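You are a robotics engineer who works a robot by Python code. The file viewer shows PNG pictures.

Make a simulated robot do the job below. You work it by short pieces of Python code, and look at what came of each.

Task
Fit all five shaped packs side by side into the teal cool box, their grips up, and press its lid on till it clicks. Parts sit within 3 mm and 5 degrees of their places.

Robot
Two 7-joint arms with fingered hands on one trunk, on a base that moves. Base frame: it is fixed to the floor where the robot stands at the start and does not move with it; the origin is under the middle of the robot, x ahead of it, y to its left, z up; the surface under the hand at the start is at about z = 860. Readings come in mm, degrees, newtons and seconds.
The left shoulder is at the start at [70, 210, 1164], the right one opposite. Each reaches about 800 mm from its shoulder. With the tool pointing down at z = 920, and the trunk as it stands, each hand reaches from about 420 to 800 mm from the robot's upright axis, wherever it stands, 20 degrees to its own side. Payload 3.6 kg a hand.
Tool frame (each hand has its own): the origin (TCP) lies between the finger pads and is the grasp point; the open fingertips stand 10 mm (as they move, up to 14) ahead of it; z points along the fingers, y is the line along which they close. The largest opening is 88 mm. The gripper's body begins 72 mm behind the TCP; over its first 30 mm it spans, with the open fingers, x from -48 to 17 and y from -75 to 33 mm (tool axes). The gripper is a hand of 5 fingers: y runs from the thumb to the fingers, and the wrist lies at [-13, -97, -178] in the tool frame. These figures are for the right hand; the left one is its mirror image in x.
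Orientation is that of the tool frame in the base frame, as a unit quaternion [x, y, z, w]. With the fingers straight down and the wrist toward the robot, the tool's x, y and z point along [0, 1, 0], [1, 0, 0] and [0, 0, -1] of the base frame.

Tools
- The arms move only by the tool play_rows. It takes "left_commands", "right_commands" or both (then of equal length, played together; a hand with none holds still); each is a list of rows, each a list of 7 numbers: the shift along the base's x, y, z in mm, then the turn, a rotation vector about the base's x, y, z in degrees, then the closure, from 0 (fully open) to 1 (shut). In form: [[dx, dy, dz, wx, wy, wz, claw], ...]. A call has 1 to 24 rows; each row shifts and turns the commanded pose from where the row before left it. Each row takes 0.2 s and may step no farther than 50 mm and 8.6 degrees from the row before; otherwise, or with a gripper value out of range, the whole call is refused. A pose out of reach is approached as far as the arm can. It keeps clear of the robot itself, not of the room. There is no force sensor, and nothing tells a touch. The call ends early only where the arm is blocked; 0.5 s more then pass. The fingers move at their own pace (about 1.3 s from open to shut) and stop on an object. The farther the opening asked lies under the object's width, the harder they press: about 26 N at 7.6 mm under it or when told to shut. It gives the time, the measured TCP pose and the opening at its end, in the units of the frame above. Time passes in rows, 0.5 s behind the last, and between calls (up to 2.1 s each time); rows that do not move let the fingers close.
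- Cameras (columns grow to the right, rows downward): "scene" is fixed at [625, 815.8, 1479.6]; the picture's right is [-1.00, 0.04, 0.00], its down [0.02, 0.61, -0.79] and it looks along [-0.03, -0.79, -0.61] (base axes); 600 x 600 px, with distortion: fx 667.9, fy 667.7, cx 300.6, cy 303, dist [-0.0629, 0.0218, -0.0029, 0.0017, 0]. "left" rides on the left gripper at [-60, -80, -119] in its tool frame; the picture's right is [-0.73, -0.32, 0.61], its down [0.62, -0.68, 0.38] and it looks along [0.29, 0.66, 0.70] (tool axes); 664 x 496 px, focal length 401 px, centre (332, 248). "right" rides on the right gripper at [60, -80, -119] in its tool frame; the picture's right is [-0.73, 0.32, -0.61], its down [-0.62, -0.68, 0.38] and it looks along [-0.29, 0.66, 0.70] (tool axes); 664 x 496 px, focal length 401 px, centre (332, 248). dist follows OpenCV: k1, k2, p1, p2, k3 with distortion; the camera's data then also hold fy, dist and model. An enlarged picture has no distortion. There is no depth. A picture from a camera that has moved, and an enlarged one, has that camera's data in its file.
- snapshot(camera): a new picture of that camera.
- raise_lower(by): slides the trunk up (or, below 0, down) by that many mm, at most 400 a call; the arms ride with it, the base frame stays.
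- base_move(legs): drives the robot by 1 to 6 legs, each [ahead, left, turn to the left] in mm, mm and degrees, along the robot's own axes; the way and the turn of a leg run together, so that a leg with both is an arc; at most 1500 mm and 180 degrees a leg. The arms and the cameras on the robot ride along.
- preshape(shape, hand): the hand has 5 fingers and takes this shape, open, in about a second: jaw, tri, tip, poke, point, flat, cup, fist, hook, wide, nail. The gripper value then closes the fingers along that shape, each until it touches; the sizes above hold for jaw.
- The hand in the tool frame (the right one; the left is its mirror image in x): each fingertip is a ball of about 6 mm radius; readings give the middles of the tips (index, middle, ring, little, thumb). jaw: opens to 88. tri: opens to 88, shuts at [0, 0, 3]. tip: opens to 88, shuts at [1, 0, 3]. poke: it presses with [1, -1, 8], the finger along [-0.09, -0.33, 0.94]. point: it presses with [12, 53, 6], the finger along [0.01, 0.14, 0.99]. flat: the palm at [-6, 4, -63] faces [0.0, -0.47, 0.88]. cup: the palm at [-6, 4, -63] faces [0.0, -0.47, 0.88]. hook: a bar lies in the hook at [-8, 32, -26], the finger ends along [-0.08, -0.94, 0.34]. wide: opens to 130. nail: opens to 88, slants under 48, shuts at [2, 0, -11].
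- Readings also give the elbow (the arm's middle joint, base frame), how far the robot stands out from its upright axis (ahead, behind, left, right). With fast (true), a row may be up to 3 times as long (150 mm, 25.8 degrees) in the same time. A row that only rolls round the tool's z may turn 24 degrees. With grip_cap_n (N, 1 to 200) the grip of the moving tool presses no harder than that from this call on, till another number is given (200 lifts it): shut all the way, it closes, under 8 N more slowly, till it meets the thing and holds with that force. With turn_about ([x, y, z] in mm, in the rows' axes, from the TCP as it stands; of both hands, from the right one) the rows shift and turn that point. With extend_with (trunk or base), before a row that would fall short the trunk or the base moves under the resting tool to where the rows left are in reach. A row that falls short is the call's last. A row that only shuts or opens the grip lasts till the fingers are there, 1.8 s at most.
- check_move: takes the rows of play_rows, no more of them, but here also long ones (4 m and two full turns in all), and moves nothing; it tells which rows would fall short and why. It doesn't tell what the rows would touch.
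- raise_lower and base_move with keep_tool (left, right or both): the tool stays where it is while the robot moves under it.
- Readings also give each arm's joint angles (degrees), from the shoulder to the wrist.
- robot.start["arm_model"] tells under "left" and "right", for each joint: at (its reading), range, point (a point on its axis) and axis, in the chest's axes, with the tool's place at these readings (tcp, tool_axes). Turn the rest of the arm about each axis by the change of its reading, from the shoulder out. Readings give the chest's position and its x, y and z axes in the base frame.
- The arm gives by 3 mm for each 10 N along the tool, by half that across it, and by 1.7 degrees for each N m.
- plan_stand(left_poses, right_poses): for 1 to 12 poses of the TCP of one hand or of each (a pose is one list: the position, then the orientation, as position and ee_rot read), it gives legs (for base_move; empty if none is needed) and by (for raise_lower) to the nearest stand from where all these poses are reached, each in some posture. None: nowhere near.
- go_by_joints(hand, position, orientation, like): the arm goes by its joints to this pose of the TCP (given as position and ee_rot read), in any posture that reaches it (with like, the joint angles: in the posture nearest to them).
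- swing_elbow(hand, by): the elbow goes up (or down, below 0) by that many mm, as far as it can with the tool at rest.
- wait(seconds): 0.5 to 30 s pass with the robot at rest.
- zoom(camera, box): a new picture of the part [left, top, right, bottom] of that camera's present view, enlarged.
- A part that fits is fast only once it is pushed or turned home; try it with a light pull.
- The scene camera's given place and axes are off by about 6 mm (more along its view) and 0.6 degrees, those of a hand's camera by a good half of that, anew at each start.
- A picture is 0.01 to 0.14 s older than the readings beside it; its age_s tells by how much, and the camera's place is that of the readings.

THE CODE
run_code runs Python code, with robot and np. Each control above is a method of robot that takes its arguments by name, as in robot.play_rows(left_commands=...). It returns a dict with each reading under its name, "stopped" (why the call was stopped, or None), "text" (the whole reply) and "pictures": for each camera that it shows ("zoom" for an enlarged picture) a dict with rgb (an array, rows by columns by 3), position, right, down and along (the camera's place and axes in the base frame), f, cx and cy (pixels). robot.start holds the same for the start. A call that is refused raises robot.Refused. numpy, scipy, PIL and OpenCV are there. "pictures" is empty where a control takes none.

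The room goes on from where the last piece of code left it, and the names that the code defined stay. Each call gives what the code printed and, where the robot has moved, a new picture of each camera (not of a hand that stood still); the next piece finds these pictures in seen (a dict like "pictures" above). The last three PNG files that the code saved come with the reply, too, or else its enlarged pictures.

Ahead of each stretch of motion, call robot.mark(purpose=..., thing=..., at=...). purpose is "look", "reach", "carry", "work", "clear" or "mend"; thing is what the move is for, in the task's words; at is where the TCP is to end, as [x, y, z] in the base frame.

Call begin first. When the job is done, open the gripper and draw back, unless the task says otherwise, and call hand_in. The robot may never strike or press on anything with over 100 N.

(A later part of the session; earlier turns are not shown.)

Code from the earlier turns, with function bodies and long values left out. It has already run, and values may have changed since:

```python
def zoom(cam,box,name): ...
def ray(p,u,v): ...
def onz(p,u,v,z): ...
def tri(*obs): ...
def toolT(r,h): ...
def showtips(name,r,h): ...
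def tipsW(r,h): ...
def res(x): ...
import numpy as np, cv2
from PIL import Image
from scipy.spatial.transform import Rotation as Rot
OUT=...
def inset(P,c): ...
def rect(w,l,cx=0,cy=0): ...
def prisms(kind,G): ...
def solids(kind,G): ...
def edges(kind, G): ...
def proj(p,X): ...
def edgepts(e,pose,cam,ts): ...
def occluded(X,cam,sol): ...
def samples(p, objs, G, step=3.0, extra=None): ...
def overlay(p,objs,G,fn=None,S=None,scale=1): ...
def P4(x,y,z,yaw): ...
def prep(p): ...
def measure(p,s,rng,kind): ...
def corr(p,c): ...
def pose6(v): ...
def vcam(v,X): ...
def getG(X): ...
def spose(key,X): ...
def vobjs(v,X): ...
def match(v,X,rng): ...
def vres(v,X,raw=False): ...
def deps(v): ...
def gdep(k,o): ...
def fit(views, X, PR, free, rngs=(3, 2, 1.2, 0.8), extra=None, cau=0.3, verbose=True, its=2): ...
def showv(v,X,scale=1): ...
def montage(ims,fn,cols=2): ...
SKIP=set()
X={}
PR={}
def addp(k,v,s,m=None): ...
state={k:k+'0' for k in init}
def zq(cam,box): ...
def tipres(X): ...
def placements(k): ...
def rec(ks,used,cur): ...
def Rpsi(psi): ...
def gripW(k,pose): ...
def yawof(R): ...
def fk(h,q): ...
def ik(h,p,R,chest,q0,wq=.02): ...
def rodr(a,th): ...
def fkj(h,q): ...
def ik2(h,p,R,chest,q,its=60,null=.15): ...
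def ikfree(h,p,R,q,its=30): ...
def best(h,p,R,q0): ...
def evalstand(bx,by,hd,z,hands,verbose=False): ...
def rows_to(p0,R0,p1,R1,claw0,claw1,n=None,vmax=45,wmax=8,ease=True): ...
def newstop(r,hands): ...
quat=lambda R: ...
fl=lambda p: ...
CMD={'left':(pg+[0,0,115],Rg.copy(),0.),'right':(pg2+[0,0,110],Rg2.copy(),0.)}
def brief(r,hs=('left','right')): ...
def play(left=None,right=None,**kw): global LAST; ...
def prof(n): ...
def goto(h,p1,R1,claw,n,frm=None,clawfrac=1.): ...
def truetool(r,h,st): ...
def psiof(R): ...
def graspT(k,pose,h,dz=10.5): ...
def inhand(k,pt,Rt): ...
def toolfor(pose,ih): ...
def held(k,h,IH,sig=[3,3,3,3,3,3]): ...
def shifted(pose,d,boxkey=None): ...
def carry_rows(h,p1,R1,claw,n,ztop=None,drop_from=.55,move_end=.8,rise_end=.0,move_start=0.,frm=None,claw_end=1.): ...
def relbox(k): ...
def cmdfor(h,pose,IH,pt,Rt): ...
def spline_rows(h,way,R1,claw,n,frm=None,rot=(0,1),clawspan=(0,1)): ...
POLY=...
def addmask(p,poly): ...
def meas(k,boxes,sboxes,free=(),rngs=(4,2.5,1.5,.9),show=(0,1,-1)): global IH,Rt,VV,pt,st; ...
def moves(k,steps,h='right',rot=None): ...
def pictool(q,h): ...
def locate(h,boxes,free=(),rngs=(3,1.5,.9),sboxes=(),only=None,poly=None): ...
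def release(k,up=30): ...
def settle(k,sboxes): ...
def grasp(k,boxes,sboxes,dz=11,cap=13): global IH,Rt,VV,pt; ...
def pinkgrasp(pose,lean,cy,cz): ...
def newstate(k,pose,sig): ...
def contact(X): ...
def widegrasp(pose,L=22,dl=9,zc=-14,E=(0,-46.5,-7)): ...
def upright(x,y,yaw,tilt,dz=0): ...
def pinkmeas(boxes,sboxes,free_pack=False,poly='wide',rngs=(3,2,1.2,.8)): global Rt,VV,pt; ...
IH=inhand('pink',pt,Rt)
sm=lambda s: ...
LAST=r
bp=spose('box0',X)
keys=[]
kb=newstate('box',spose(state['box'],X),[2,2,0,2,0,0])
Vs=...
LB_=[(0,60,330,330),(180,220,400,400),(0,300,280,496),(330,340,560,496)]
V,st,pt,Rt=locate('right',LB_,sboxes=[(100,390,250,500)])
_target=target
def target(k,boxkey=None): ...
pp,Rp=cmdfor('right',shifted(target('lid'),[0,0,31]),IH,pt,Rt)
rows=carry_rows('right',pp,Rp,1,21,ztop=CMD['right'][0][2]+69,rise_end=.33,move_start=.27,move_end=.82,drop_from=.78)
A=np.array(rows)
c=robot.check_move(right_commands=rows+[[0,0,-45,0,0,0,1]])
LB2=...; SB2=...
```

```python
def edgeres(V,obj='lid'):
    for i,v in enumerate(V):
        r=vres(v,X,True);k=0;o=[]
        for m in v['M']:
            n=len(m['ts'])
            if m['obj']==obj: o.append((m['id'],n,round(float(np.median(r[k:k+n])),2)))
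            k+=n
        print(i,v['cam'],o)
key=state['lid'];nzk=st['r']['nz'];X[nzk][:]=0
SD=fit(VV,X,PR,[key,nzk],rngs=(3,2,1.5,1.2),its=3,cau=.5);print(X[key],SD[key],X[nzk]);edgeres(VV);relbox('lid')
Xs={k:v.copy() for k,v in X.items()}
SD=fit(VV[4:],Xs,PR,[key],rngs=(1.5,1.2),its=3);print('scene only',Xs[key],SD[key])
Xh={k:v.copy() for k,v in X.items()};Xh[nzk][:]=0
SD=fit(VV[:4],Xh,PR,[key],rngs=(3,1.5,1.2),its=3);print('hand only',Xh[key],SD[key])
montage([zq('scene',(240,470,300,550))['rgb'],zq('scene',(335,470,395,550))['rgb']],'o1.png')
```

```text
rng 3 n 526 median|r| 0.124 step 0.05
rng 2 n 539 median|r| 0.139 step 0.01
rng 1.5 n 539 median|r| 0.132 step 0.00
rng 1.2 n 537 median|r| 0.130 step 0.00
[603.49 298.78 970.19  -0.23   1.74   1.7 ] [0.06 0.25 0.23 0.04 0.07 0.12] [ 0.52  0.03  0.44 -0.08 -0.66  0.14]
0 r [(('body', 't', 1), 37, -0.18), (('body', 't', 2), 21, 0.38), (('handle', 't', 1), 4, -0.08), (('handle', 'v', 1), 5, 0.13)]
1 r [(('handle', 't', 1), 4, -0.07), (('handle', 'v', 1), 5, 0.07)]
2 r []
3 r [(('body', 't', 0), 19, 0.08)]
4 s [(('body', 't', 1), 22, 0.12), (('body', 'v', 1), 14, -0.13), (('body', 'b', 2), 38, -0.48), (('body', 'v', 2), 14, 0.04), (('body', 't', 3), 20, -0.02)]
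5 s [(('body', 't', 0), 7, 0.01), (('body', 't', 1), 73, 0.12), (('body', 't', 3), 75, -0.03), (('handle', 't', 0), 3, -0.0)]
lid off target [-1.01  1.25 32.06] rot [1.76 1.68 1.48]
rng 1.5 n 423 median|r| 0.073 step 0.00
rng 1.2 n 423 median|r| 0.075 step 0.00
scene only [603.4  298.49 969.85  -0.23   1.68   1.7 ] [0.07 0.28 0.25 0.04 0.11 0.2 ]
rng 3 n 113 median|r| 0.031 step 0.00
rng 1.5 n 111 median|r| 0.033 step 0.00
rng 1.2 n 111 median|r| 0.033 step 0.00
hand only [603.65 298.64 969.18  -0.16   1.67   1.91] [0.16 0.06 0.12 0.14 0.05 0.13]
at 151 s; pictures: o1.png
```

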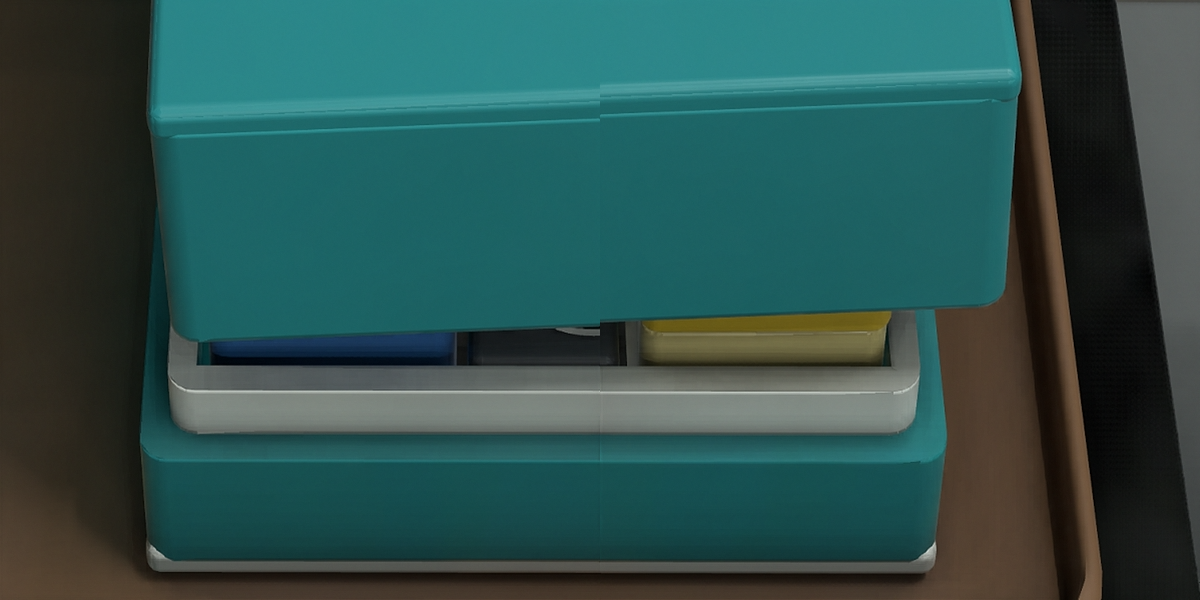

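```python
def lidmeas(show=True,rngs=(3,2,1.2,.9),sb=None):
    global pt,Rt,IH,VV,st
    key=held('lid','right',IH)
    st=newstop(LAST,['right']);P=[zq('right',b) for b in LB2];pt,Rt=pictool(P[0],'right');st['r']['tcp']=pt
    VV=[dict(p=q,cam='r',objs=dict(state),only=['lid'],**st['r']) for q in P]
    for v in VV: addmask(v['p'],POLY['shut'])
    VV+=[dict(p=zq('scene',b),cam='s',objs=dict(state),only=['lid']) for b in (sb or SB2)]
    fit(VV[:4],X,PR,[key],rngs=rngs,its=3,verbose=False);h=X[key].copy();print('hand only ',h)
    IHh=inhand('lid',pt,Rt)
    PR[key]=(h.copy(),np.array([1,.9,.9,.3,.15,.2]))
    SD=fit(VV[4:],X,PR,[key],rngs=rngs,its=3,verbose=False);print('with scene',X[key],SD[key])
    R,t=spose(key,X);Rt=R@IHh[0].T;pt=t-Rt@IHh[1]
    print('in hand',IHh[1],'change',IHh[1]-IH[1],np.degrees(Rot.from_matrix(IHh[0]@IH[0].T).as_rotvec()),'tool-cmd',pt-CMD['right'][0]);IH=IHh
    relbox('lid');G=getG(X);Rg_,tg=target('lid')
    print('bottom corners off',[((Rg_.T@(t+R@c-tg))-c).round(1).tolist() for c in np.array([(sx*G['lw']/2,sy*G['ll']/2,-G['lh']) for sy in(1,-1) for sx in(1,-1)])])
    if show: montage([showv(VV[0],X),showv(VV[4],X)],'o1.png')
X[key][:]=[603.45,298.55,969.6,-.22,1.68,1.8]
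pt,Rt=pictool(VV[0]['p'],'right');IH=inhand('lid',pt,Rt)
r=play(right=moves('lid',[([0,0,27],3),([0,0,14.5],3)]))
SB2=[(235,440,385,570),(235,340,385,490)]
lidmeas()
```

```text
t 152.4 stopped None chest [177.0, 279.7, 1163.8]
right [606.4 296.8 964.8] psi -4.13 z axis [ 2.35 -0.17] open 9.1 cmd [607.22 296.86 965.05] q [118.7, 8.6, -119.9, 122.4, 64.1, -72.4, 124.3] el [521.6, 45.9, 1299.9]
   tips [[8.2, 7.2, 3.6], [-7.2, 9.3, 3.4], [-22.3, -4.2, -54.7], [-30.2, -4.0, -59.3], [0.9, -13.9, 1.2]]
hand only  [605.1  297.06 952.68  -1.71   0.13  -0.35]
with scene [604.14 297.85 953.53  -1.78   0.13  -0.56] [0.05 0.27 0.26 0.04 0.13 0.12]
in hand [ 0.95 -2.4  11.07] change [0.14 0.17 0.42] [0.17 0.12 0.02] tool-cmd [-1.25 -0.13 -0.35]
lid off target [-0.32  0.34 15.4 ] rot [ 0.13 -0.56 -0.07]
bottom corners off [[0.2, 0.4, 16.3], [0.3, 0.5, 15.1], [-0.0, 0.4, 15.7], [-0.0, 0.5, 14.5]]
at 152 s; pictures: scene, right, o1.png
```

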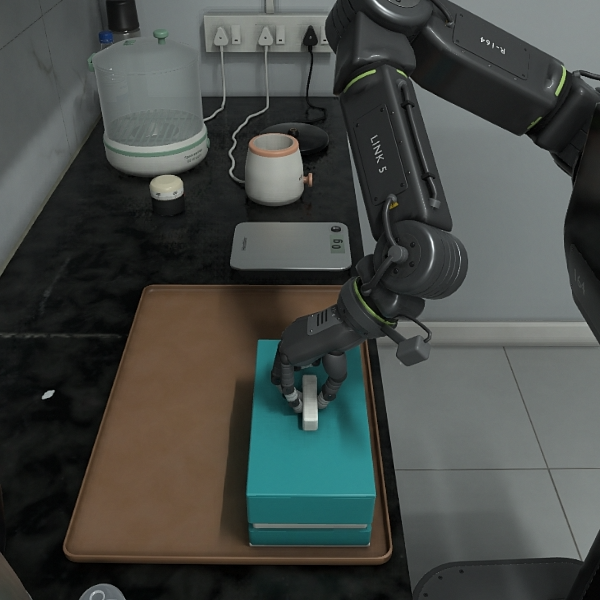

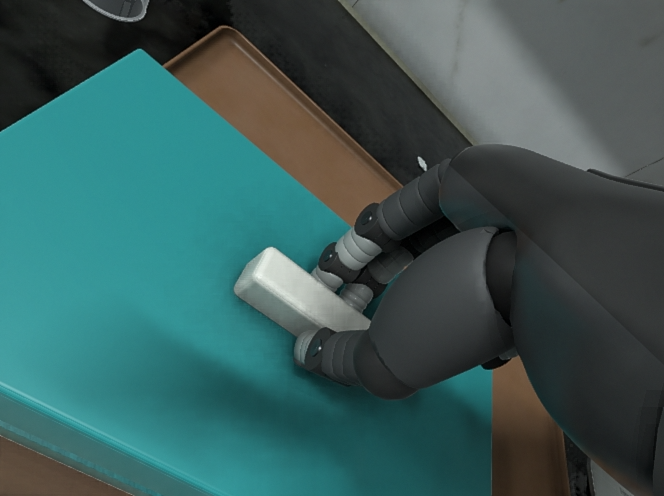

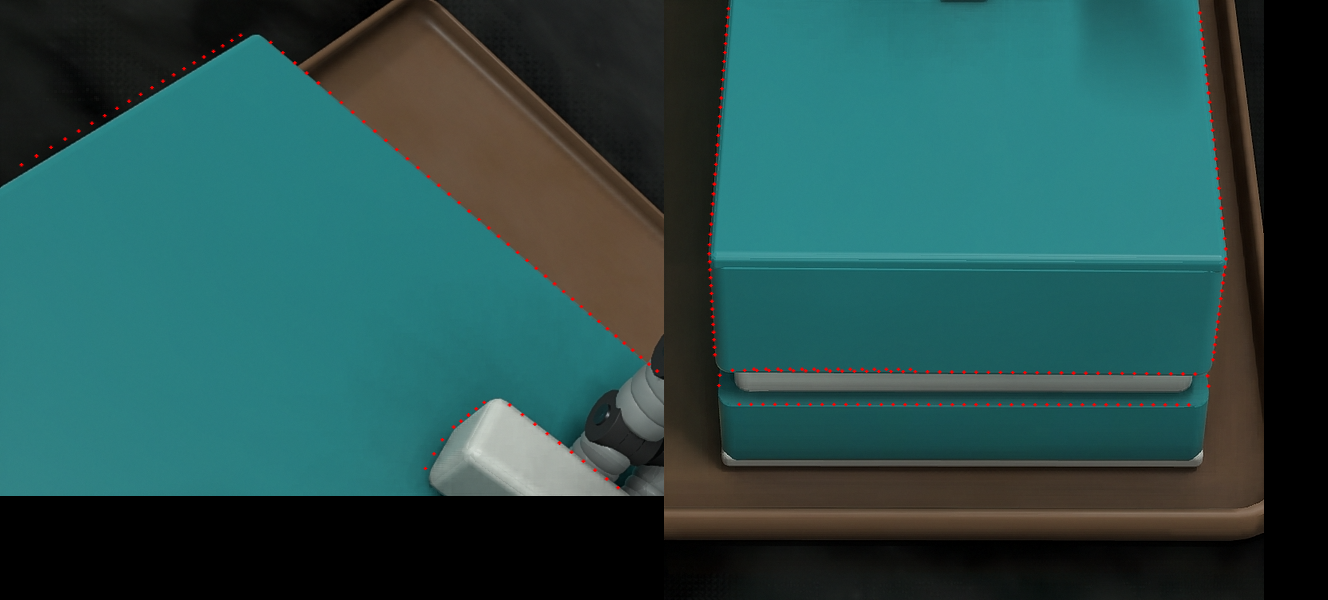

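```python
r=play(right=moves('lid',[([0,.1,12.8],1),([0,.1,5.5],3)]))
lidmeas()
```

```text
t 153.8 stopped None chest [176.9, 279.8, 1163.9]
right [607.3 296.7 953. ] psi -4.05 z axis [1.86 0.02] open 9.1 cmd [607.64 296.64 955.13] q [117.2, 8.3, -120.8, 121.8, 62.8, -72.1, 124.6] el [525.6, 47.3, 1291.8]
   tips [[8.2, 7.2, 3.6], [-7.2, 9.3, 3.4], [-22.3, -4.2, -54.7], [-30.2, -4.0, -59.3], [0.9, -13.9, 1.2]]
hand only  [606.74 297.66 942.13  -1.66   0.3    0.38]
with scene [604.9  297.54 942.6   -1.73   0.29   0.34] [0.06 0.27 0.25 0.04 0.09 0.14]
in hand [ 1.08 -2.49 11.02] change [ 0.12 -0.08 -0.05] [0.23 0.16 0.01] tool-cmd [-0.71 -0.34 -1.44]
lid off target [0.45 0.05 4.47] rot [ 0.29  0.34 -0.02]
bottom corners off [[0.2, 0.3, 4.7], [0.2, 0.3, 5.4], [0.1, 0.3, 3.5], [0.1, 0.3, 4.3]]
at 154 s; pictures: scene, right, o1.png
```

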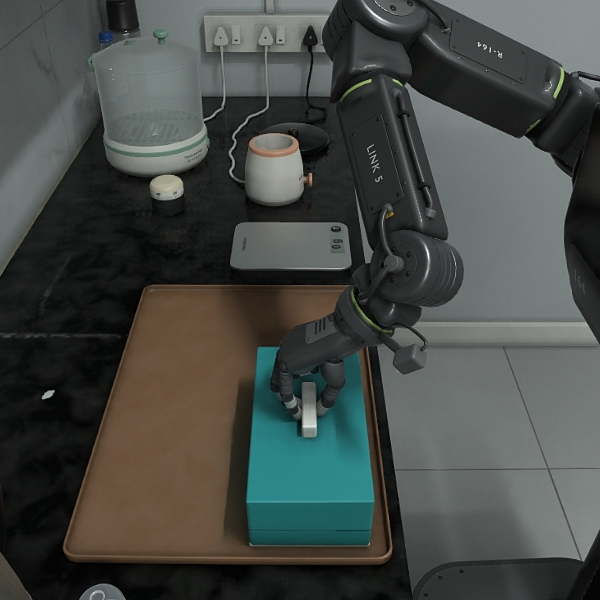

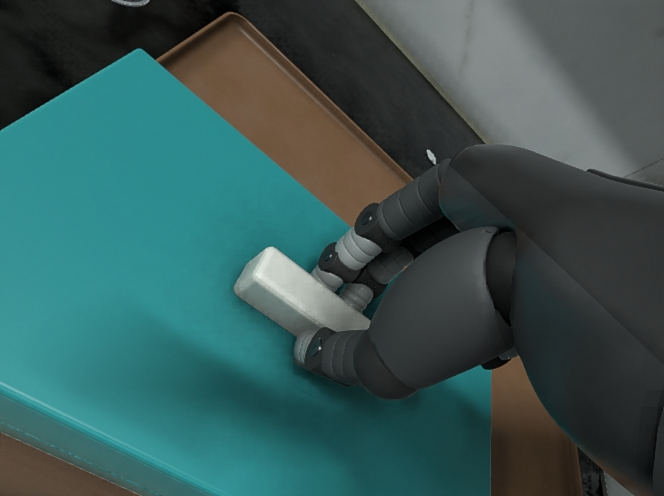

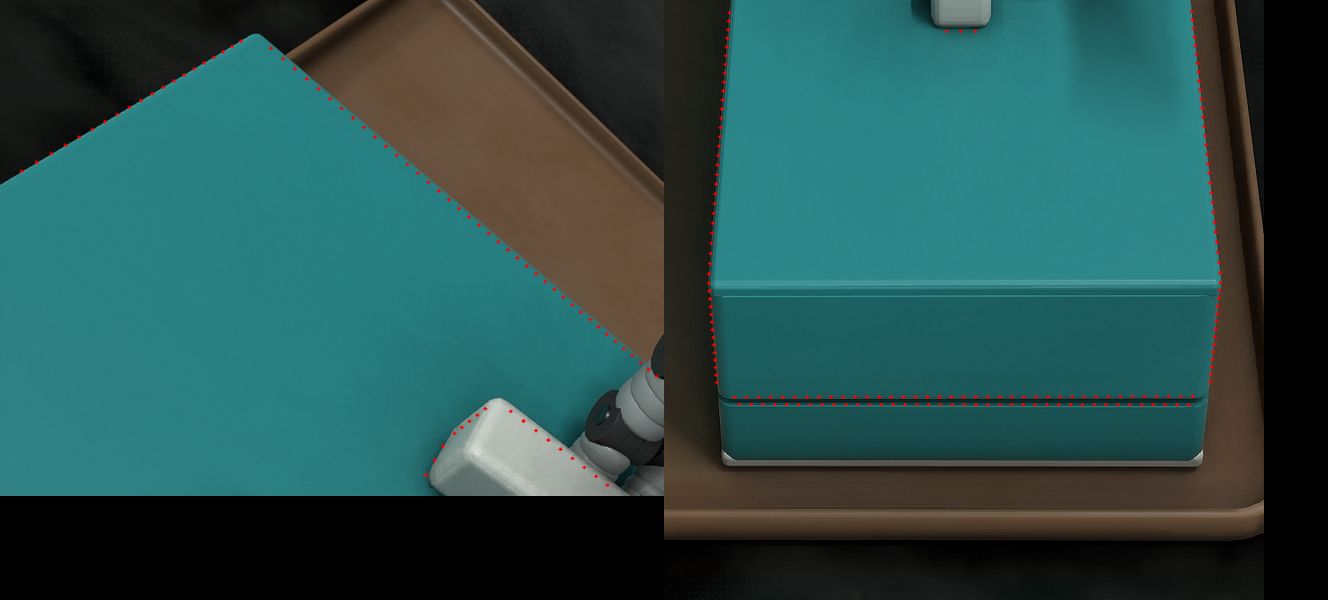

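```python
robot.mark(purpose='work',thing='lid of the cool box',at=fl(pt+[0,0,-4.5]))
r=play(right=goto('right',CMD['right'][0]+[0,0,-9],CMD['right'][1],1,4)+[[0,0,0,0,0,0,1]])
lidmeas(show=False)
def seam(fn='o1.png'):
    ims=[zq('scene',(240,495,300,555))['rgb'],zq('scene',(325,495,385,555))['rgb']];montage(ims,fn);return ims
S1=seam()
```

```text
t 154.9 stopped None chest [173.7, 278.7, 1164.7]
right [607.7 297.4 950.8] psi -4.05 z axis [1.79 0.1 ] open 9.5 cmd [607.64 296.64 946.13] q [117.3, 7.8, -121.5, 121.3, 62.7, -71.1, 124.9] el [526.5, 51.0, 1291.0]
   tips [[6.6, 7.2, 4.1], [-7.8, 9.2, 3.1], [-22.3, -4.2, -54.7], [-30.2, -4.0, -59.3], [-0.2, -15.8, 1.3]]
hand only  [605.41 297.1  941.11  -1.86  -0.04   0.19]
with scene [605.03 297.79 941.77  -1.9   -0.02   0.13] [0.06 0.27 0.25 0.04 0.08 0.14]
in hand [ 0.25 -2.47  9.92] change [-0.83  0.01 -1.1 ] [-0.24 -0.42  0.17] tool-cmd [-0.5   0.71  5.63]
lid off target [0.57 0.31 3.64] rot [-0.02  0.13 -0.19]
bottom corners off [[0.9, 0.1, 3.4], [0.9, 0.5, 3.7], [0.1, 0.1, 3.5], [0.1, 0.5, 3.8]]
at 155 s; pictures: scene, o1.png
```

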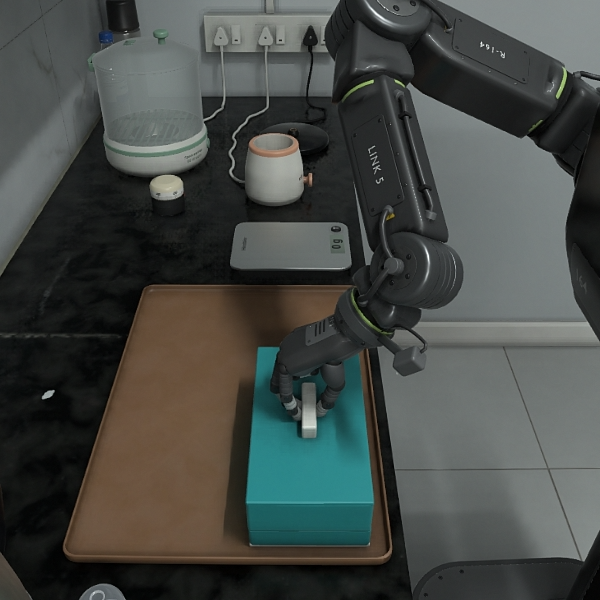

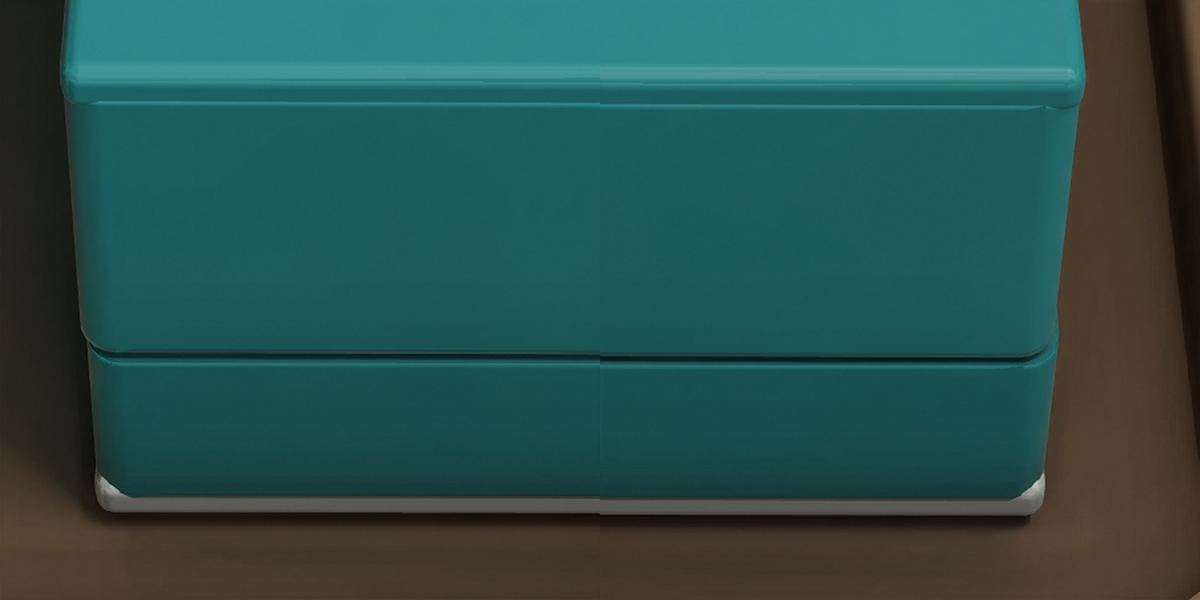

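```python
r=play(right=goto('right',CMD['right'][0]+[0,0,-5],CMD['right'][1],1,3)+[[0,0,0,0,0,0,1]])
IHprev=IH
lidmeas(show=False)
S2=seam()
```

```text
t 155.8 stopped None chest [172.7, 279.6, 1164.0]
right [606.1 296.5 949.6] psi -3.98 z axis [1.79 0.26] open 11.8 cmd [607.64 296.64 941.13] q [117.1, 7.9, -121.6, 121.2, 62.5, -71.0, 124.9] el [525.9, 50.2, 1292.2]
   tips [[8.0, 8.1, 3.1], [-6.8, 9.0, 3.3], [-22.3, -4.2, -54.7], [-30.2, -4.0, -59.3], [-0.2, -15.8, 1.3]]
hand only  [605.58 297.3  941.33  -1.85   0.04   0.16]
with scene [604.78 297.99 940.93  -1.89   0.04   0.1 ] [0.06 0.27 0.25 0.04 0.09 0.14]
in hand [ 0.61 -2.27  9.53] change [ 0.36  0.2  -0.39] [-0.14 -0.12 -0.03] tool-cmd [-0.95  0.54  9.39]
lid off target [0.31 0.51 2.8 ] rot [ 0.04  0.11 -0.18]
bottom corners off [[0.6, 0.3, 2.8], [0.6, 0.7, 3.0], [-0.1, 0.3, 2.6], [-0.1, 0.7, 2.8]]
at 156 s; pictures: scene, o1.png
```

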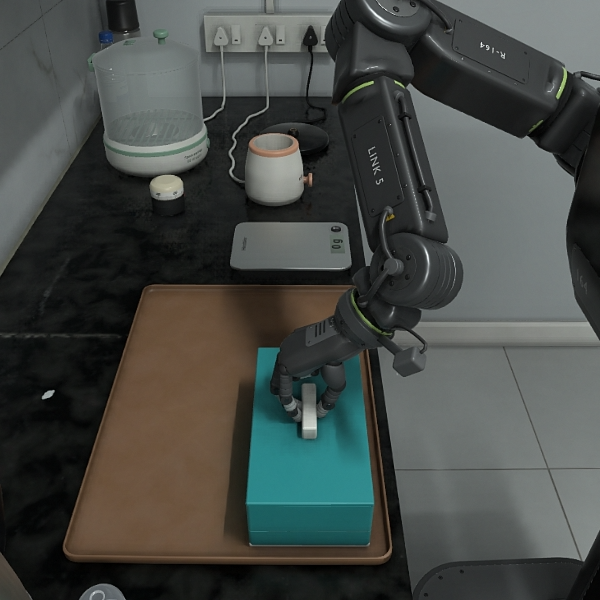

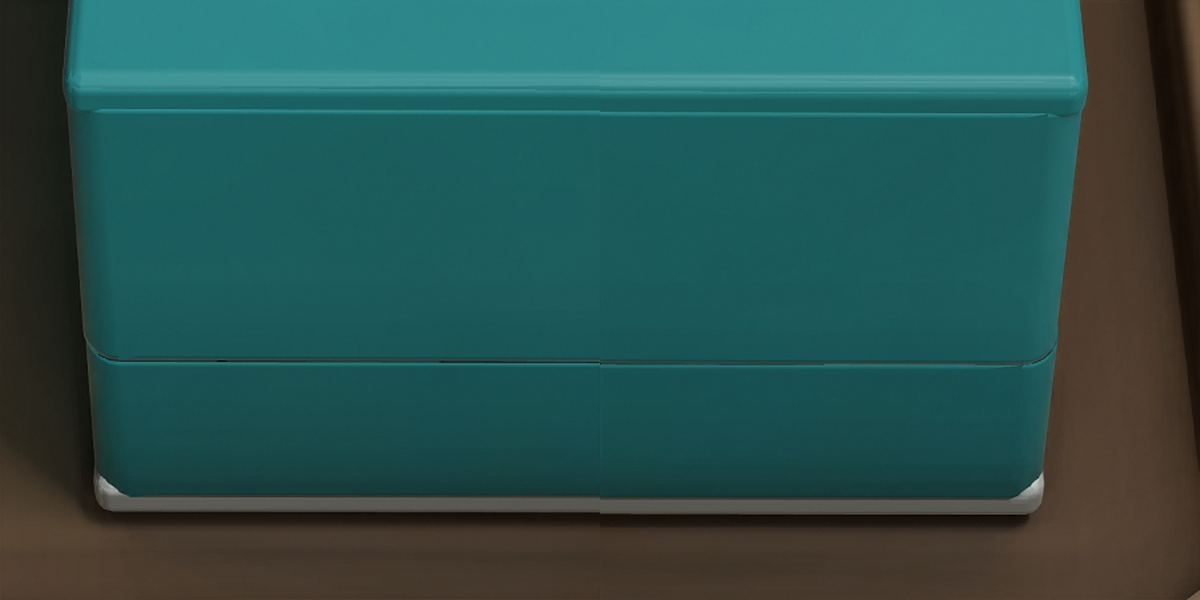

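```python
r=play(right=goto('right',CMD['right'][0]+[0,0,-4],CMD['right'][1],1,2)+[[0,0,0,0,0,0,1]])
lidmeas(show=False)
S3=seam()
def lineshift(a,b,y0=90,y1=125):
    o=[]
    for A_,B_ in zip(a,b):
        pa=A_[y0:y1,200:400].astype(float).mean((1,2));pb=B_[y0:y1,200:400].astype(float).mean((1,2))
        f=lambda p:(lambda g,j:j+.5*(g[j-1]-g[j+1])/(g[j-1]-2*g[j]+g[j+1]))(p,int(np.argmax(p[8:-2]-.5*(p[5:-5]+np.r_[p[11:],p[-1]]))+8))
        o.append((round(f(pa)+y0,1),round(f(pb)+y0,1)))
    return o
print(lineshift(S1,S2),lineshift(S2,S3))
```

```text
t 156.6 stopped None chest [172.3, 279.5, 1164.2]
right [606.  296.6 949.3] psi -4.14 z axis [1.8  0.42] open 12.6 cmd [607.64 296.64 937.13] q [116.8, 8.0, -121.6, 121.0, 62.4, -70.8, 124.7] el [527.3, 49.7, 1292.0]
   tips [[8.0, 8.1, 3.1], [-6.8, 9.0, 3.3], [-22.3, -4.2, -54.7], [-30.2, -4.0, -59.3], [-0.2, -15.8, 1.3]]
hand only  [605.7  297.96 941.02  -1.9   -0.06   0.18]
with scene [604.8  298.09 940.92  -1.89  -0.02   0.13] [0.06 0.27 0.25 0.04 0.08 0.14]
in hand [ 0.65 -2.1   9.22] change [ 0.03  0.17 -0.32] [-0.11 -0.15 -0.02] tool-cmd [-1.07  0.6  13.06]
lid off target [0.33 0.6  2.79] rot [-0.02  0.13 -0.18]
bottom corners off [[0.6, 0.4, 2.6], [0.6, 0.8, 2.9], [-0.1, 0.4, 2.7], [-0.1, 0.8, 3.0]]
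[(np.float64(102.9), np.float64(110.7)), (np.float64(106.0), np.float64(113.9))] [(np.float64(110.7), np.float64(110.8)), (np.float64(113.9), np.float64(113.9))]
at 157 s; pictures: scene, o1.png
```

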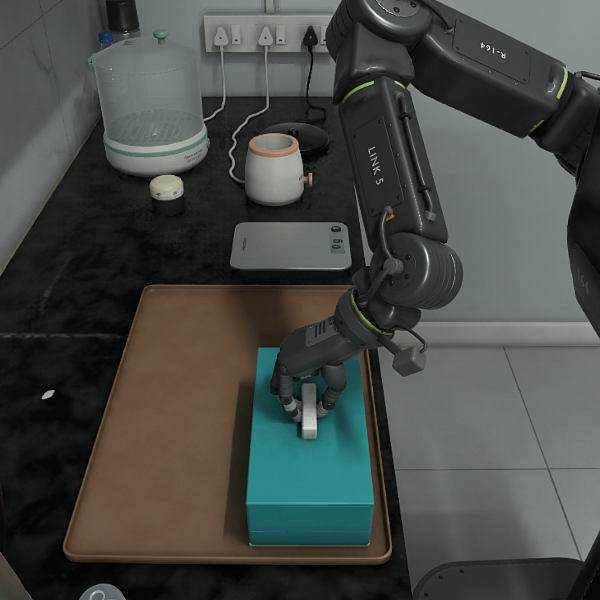

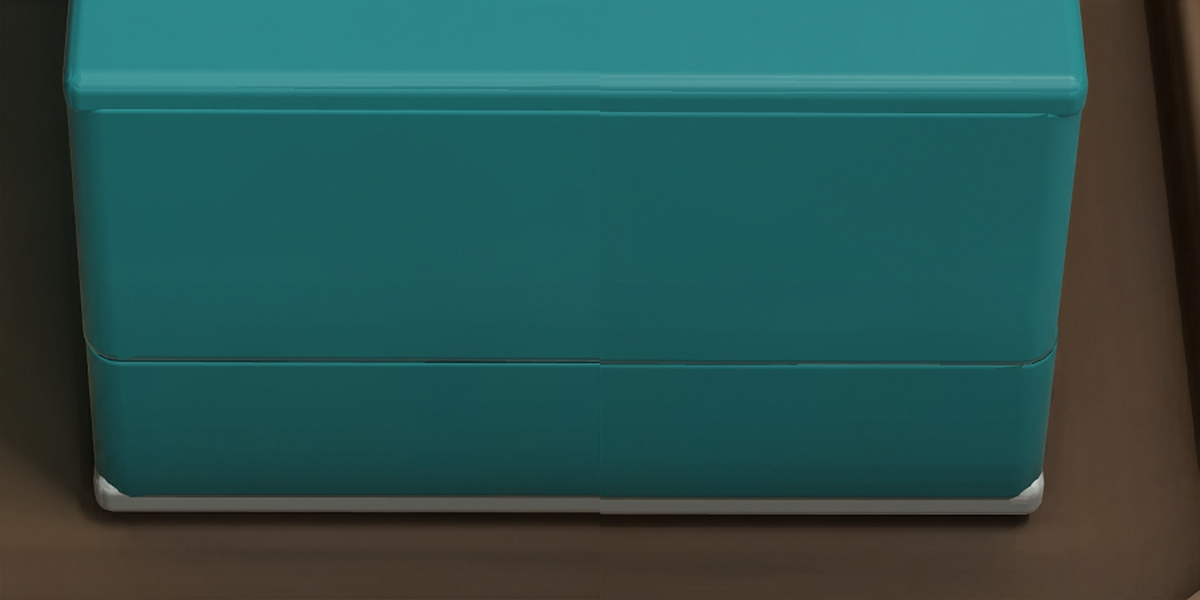

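```python
robot.mark(purpose='work',thing='lid of the cool box',at=fl(pt+[0,0,2]))
r=play(right=goto('right',CMD['right'][0]+[0,0,18.5],CMD['right'][1],1,5)+[[0,0,0,0,0,0,1]])
lidmeas(show=False)
S4=seam();print(lineshift(S3,S4,80,125))
```

```text
t 157.8 stopped None chest [176.8, 279.1, 1163.1]
right [607.5 297.9 951.3] psi -4.13 z axis [ 1.7  -0.14] open 11.4 cmd [607.64 296.64 955.63] q [117.3, 8.0, -120.9, 121.6, 63.2, -71.8, 124.6] el [524.5, 47.5, 1290.8]
   tips [[8.0, 8.1, 3.1], [-6.8, 9.0, 3.3], [-22.3, -4.2, -54.7], [-30.2, -4.0, -59.3], [-0.2, -15.8, 1.3]]
hand only  [606.42 297.45 940.4   -1.92  -0.04   0.08]
with scene [604.81 297.97 940.87  -1.89   0.01   0.07] [0.06 0.27 0.25 0.04 0.09 0.14]
in hand [ 0.61 -2.91 11.14] change [-0.03 -0.81  1.93] [0.03 0.47 0.01] tool-cmd [-0.32  0.54 -3.54]
lid off target [0.34 0.49 2.74] rot [ 0.01  0.07 -0.18]
bottom corners off [[0.6, 0.3, 2.7], [0.6, 0.7, 2.8], [-0.1, 0.3, 2.6], [-0.1, 0.7, 2.8]]
[(np.float64(110.8), np.float64(109.8)), (np.float64(113.9), np.float64(113.7))]
at 158 s; pictures: scene, left, o1.png
```

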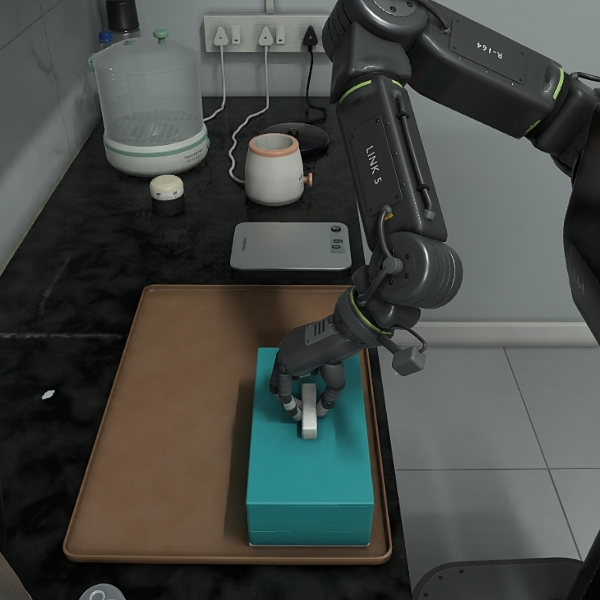

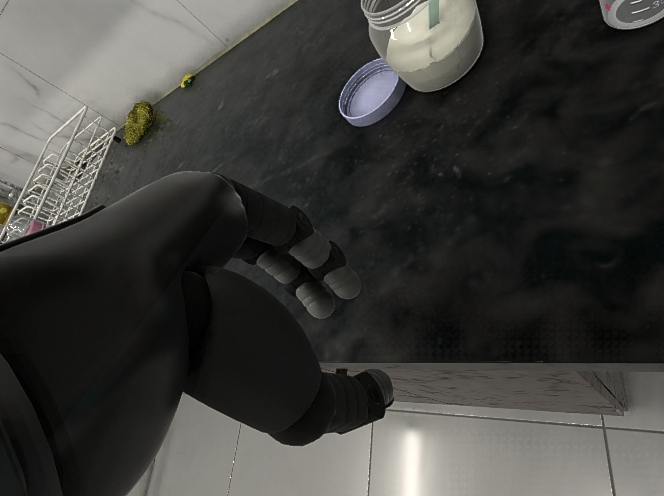

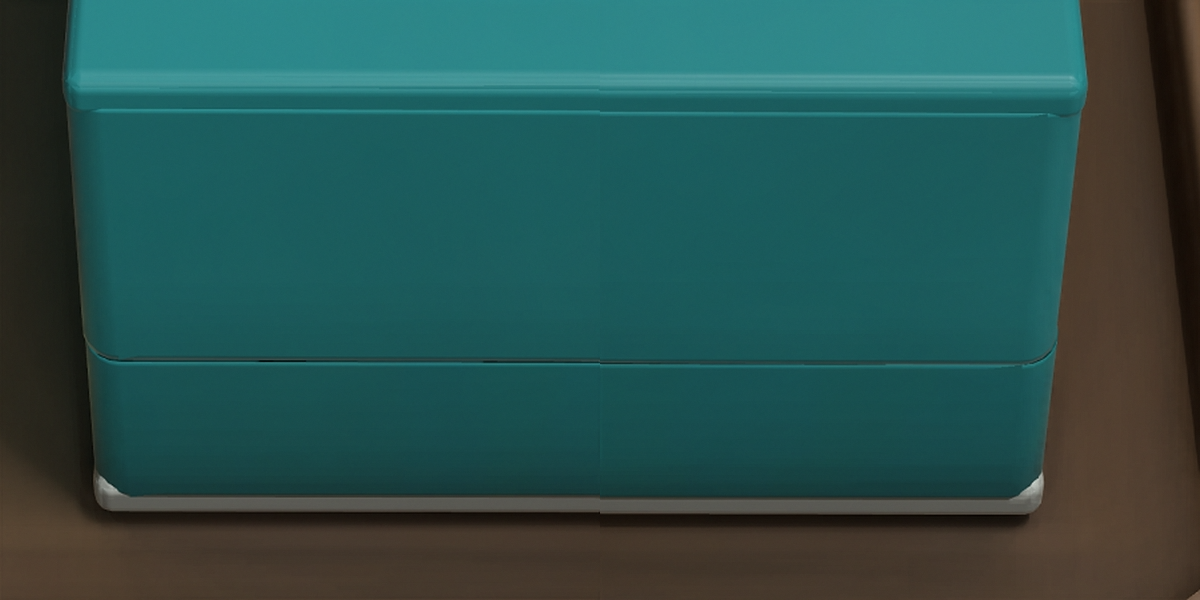

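```python
r=play(right=[[0,0,1,0,0,0,1],[0,0,1,0,0,0,1],[0,0,0,0,0,0,1]])
lidmeas(show=False)
S5=seam();print(lineshift(S3,S5,80,125))
```

```text
t 158.5 stopped None chest [177.2, 279.4, 1163.4]
right [608.5 296.3 953.6] psi -4.13 z axis [ 2.02 -0.15] open 10.8 cmd [607.64 296.64 957.63] q [117.5, 8.1, -120.8, 121.8, 63.1, -71.9, 124.6] el [520.8, 49.3, 1292.7]
   tips [[8.0, 8.1, 3.1], [-6.8, 9.0, 3.3], [-22.3, -4.2, -54.7], [-30.2, -4.0, -59.3], [1.0, -15.5, 2.0]]
hand only  [606.7  297.61 939.99  -1.76  -0.06   0.25]
with scene [604.88 297.95 940.93  -1.89   0.01   0.19] [0.06 0.27 0.25 0.04 0.09 0.14]
in hand [ 0.89 -3.08 12.43] change [ 0.28 -0.17  1.28] [ 0.2  -0.01  0.01] tool-cmd [-0.16  0.23 -4.18]
lid off target [0.41 0.47 2.8 ] rot [ 0.01  0.19 -0.18]
bottom corners off [[0.6, 0.3, 2.6], [0.6, 0.7, 3.0], [-0.1, 0.3, 2.6], [-0.1, 0.7, 3.0]]
[(np.float64(110.8), np.float64(110.1)), (np.float64(113.9), np.float64(113.1))]
at 159 s; pictures: scene, o1.png
```

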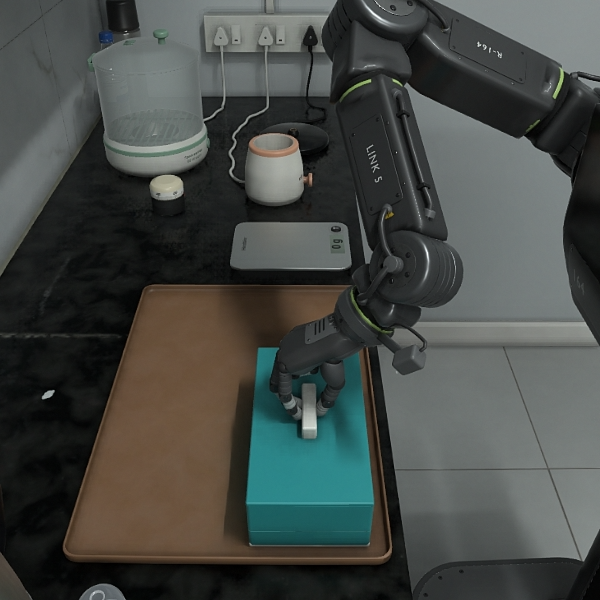

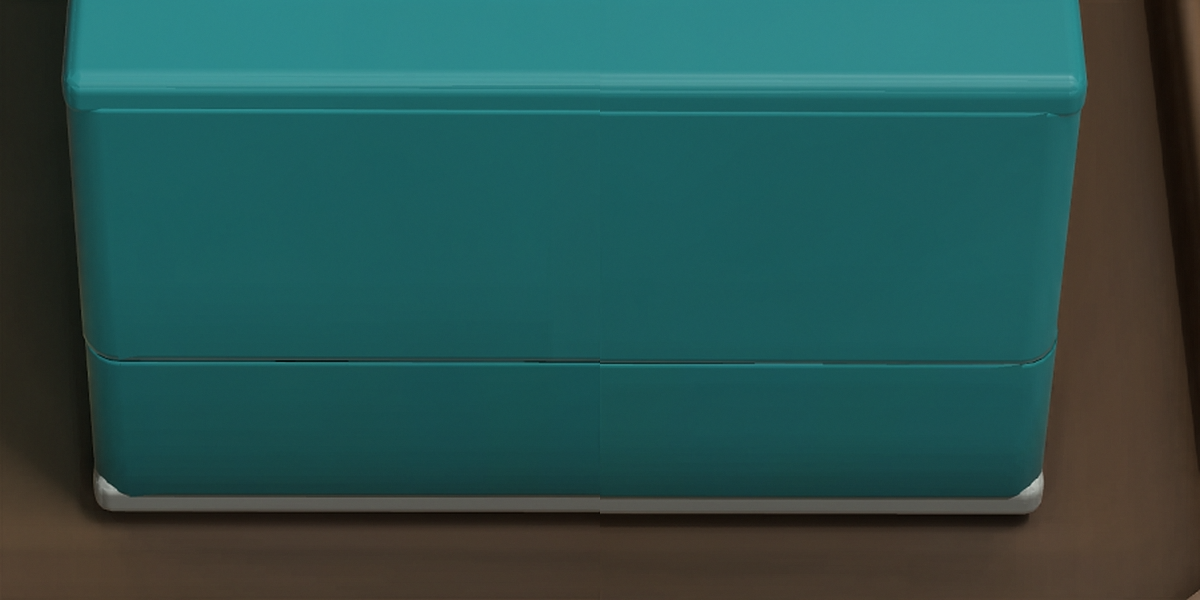

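```python
p0,R0,_=CMD['right'];end=np.array([600,170,1050.])
rows=[[0,0,-3,0,0,0,1],[0,0,0,0,0,0,.55]]+spline_rows('right',[p0+[0,-4,35],end],Rpsi(10),0,7,frm=(p0+[0,0,-3],R0,.55),rot=(.3,1),clawspan=(.2,1))
c=robot.check_move(right_commands=rows);print(c['text'])
if 'every row is in reach' in c['text']:
    robot.mark(purpose='clear',thing='lid of the cool box',at=fl(end))
    r=play(right=rows)
    S6=seam('o2.png');print(lineshift(S3,S6,80,125))
    Image.fromarray(zq('scene',(50,250,400,600))['rgb']).save('o1.png')
    key=newstate('lid',spose(state['lid'],X),[2,2,2,2,1,1])
    V,st,pt,Rt=locate('right',[(0,60,332,310),(0,250,332,496)],free=[key],sboxes=SB2,only=['lid','box'],rngs=(2,1.2,.8));relbox('lid')
```

```text
every row is in reach
right fingertips at the last pose, as now bent (base frame): [[607.0, 179.0, 1046.0], [610.0, 164.0, 1046.0], [600.0, 147.0, 1104.0], [601.0, 138.0, 1108.0], [584.0, 167.0, 1047.0]]
t 162.2 stopped None chest [175.4, 279.2, 1163.4]
right [ 599.4  170.6 1047.7] psi 9.82 z axis [0.07 0.09] open 81.7 cmd [ 600.  170. 1050.] q [137.5, 41.8, -126.3, 136.2, 73.0, -58.3, 88.2] el [424.0, -125.0, 1333.8]
   tips [[8.4, 48.8, 2.0], [-7.5, 49.8, 3.1], [-21.1, -5.6, -46.8], [-31.4, -6.5, -51.4], [-0.9, -50.6, 1.3]]
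[(np.float64(110.8), np.float64(101.5)), (np.float64(113.9), np.float64(104.2))]
nz62r [-0.52  0.11 -2.27 -0.1  -0.19  0.1 ] [0.26 0.31 0.37 0.1  0.1  0.07]
lid11 [605.24 298.28 942.48  -1.86   0.03   0.22] [0.05 0.25 0.25 0.04 0.08 0.13]
median resid [0.08, 0.07, 0.09, 0.05]
pic-reading [ 2.22 -0.76  1.02]
true tool [ 601.1   169.94 1046.45] psi 9.63 minus cmd [ 1.1  -0.06 -3.55]
lid off target [0.77 0.81 4.35] rot [ 0.03  0.22 -0.15]
at 163 s; pictures: scene, right, o2.png, o1.png
```

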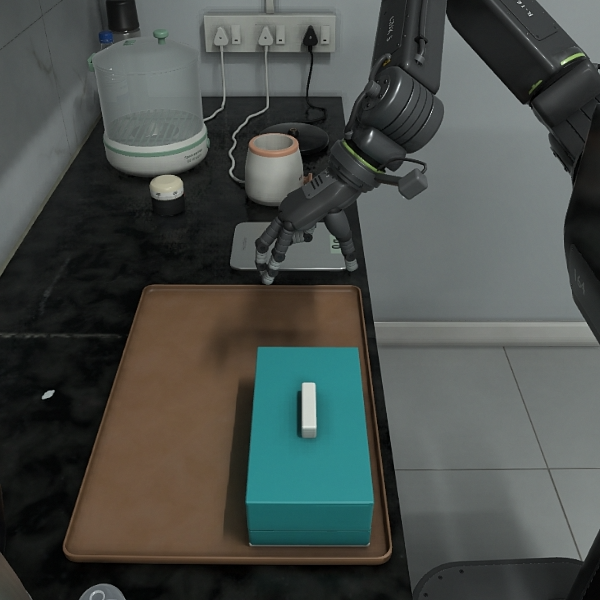

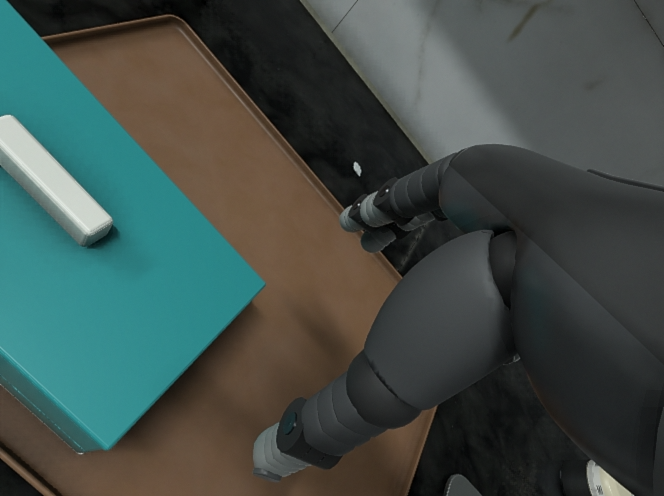

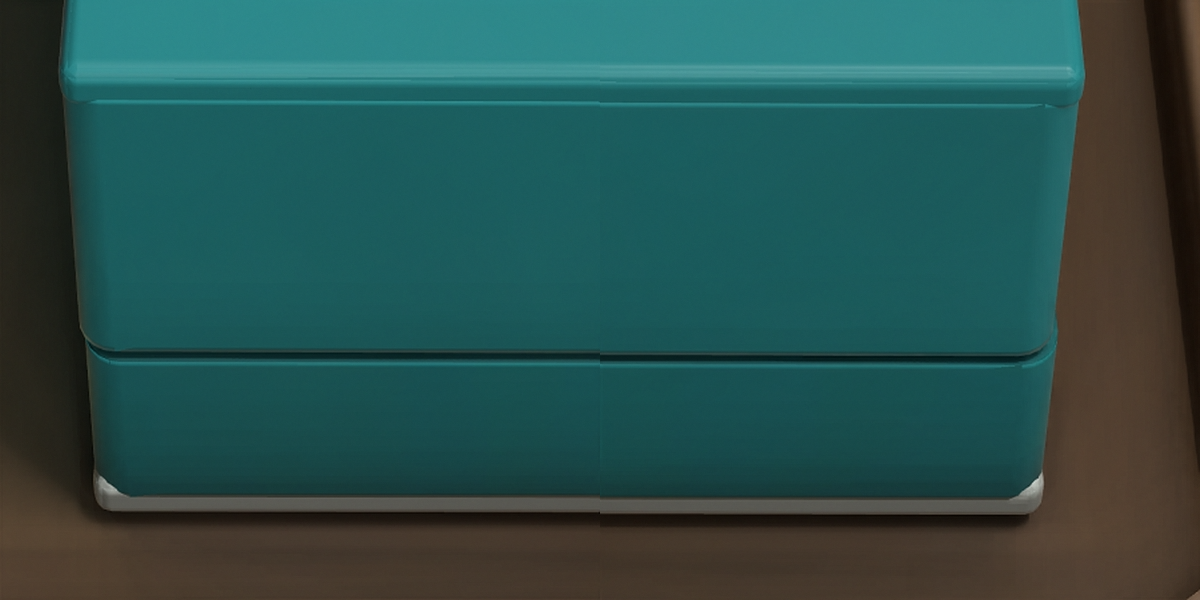

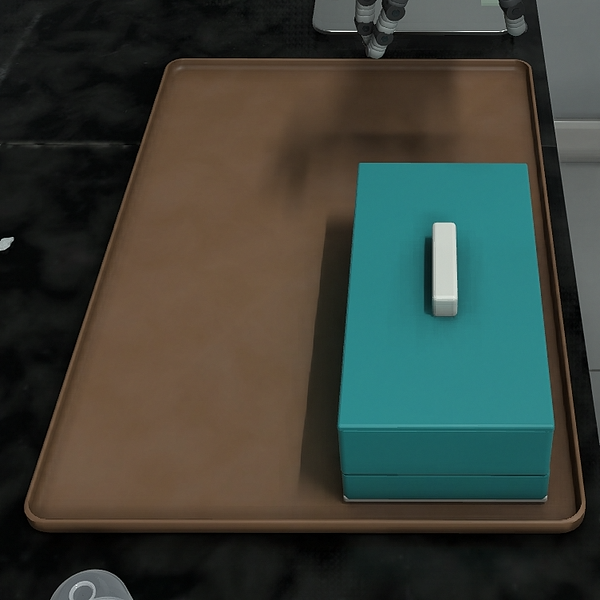

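```python
a=zq('right',(40,400,150,482));b=zq('right',(0,350,110,432))
montage([a['rgb'],b['rgb']],'o1.png')
cmp_=np.vstack([np.hstack([S[0][320:400,60:260],S[1][320:400,300:500]]) for S in(S1,S2,S3,S4,S5,S6)])
Image.fromarray(cv2.resize(cmp_,None,fx=2,fy=2,interpolation=cv2.INTER_CUBIC)).save('o2.png')
```

```text
at 165 s; pictures: o1.png, o2.png
```

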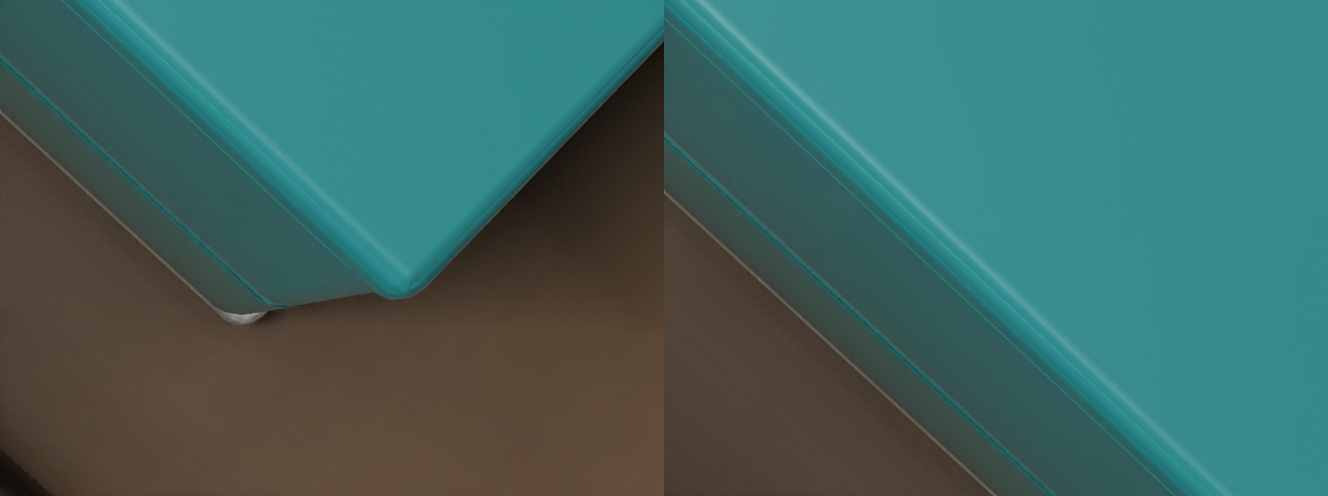

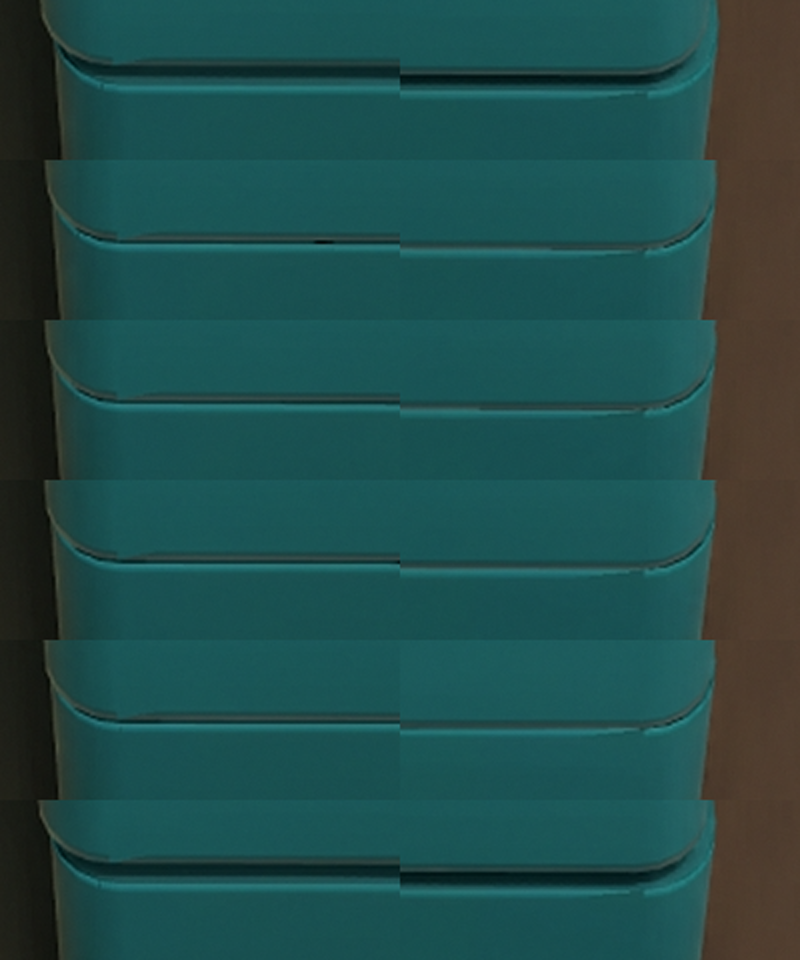

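```python
pg,Rg=graspT('lid',spose(state['lid'],X),'right',dz=10.3)
robot.mark(purpose='mend',thing='lid of the cool box',at=fl(pg))
rows=carry_rows('right',pg+[0,0,26],Rg,.6,8,drop_from=.15,move_end=.85,claw_end=.7)
r=play(right=rows)
LB3=[(0,60,330,330),(180,220,400,400),(330,340,560,496)]
V,st,pt,Rt=locate('right',LB3,sboxes=[],only=['lid'])
```

```text
t 167.5 stopped None chest [175.9, 279.3, 1164.7]
right [605.3 297.8 978. ] psi -1.78 z axis [ 0.08 -0.08] open 33.9 cmd [605.24 298.28 978.78] q [123.4, 8.6, -121.1, 121.9, 69.2, -66.6, 120.2] el [508.8, 46.8, 1320.3]
   tips [[7.1, 22.6, 2.6], [-6.9, 24.1, 2.8], [-21.2, -6.5, -45.9], [-31.4, -6.5, -51.4], [0.3, -24.1, 3.1]]
nz63r [-1.63  1.97  1.23  0.04 -0.06 -0.06] [0.09 0.07 0.11 0.05 0.08 0.07]
median resid [0.03, 0.02, 0.04]
pic-reading [ 0.76 -0.97 -0.51]
true tool [604.43 298.8  978.72] psi -1.82 minus cmd [-0.81  0.52 -0.07]
at 167 s; pictures: scene, right, 511_zoom.png, 512_zoom.png, 513_zoom.png
```

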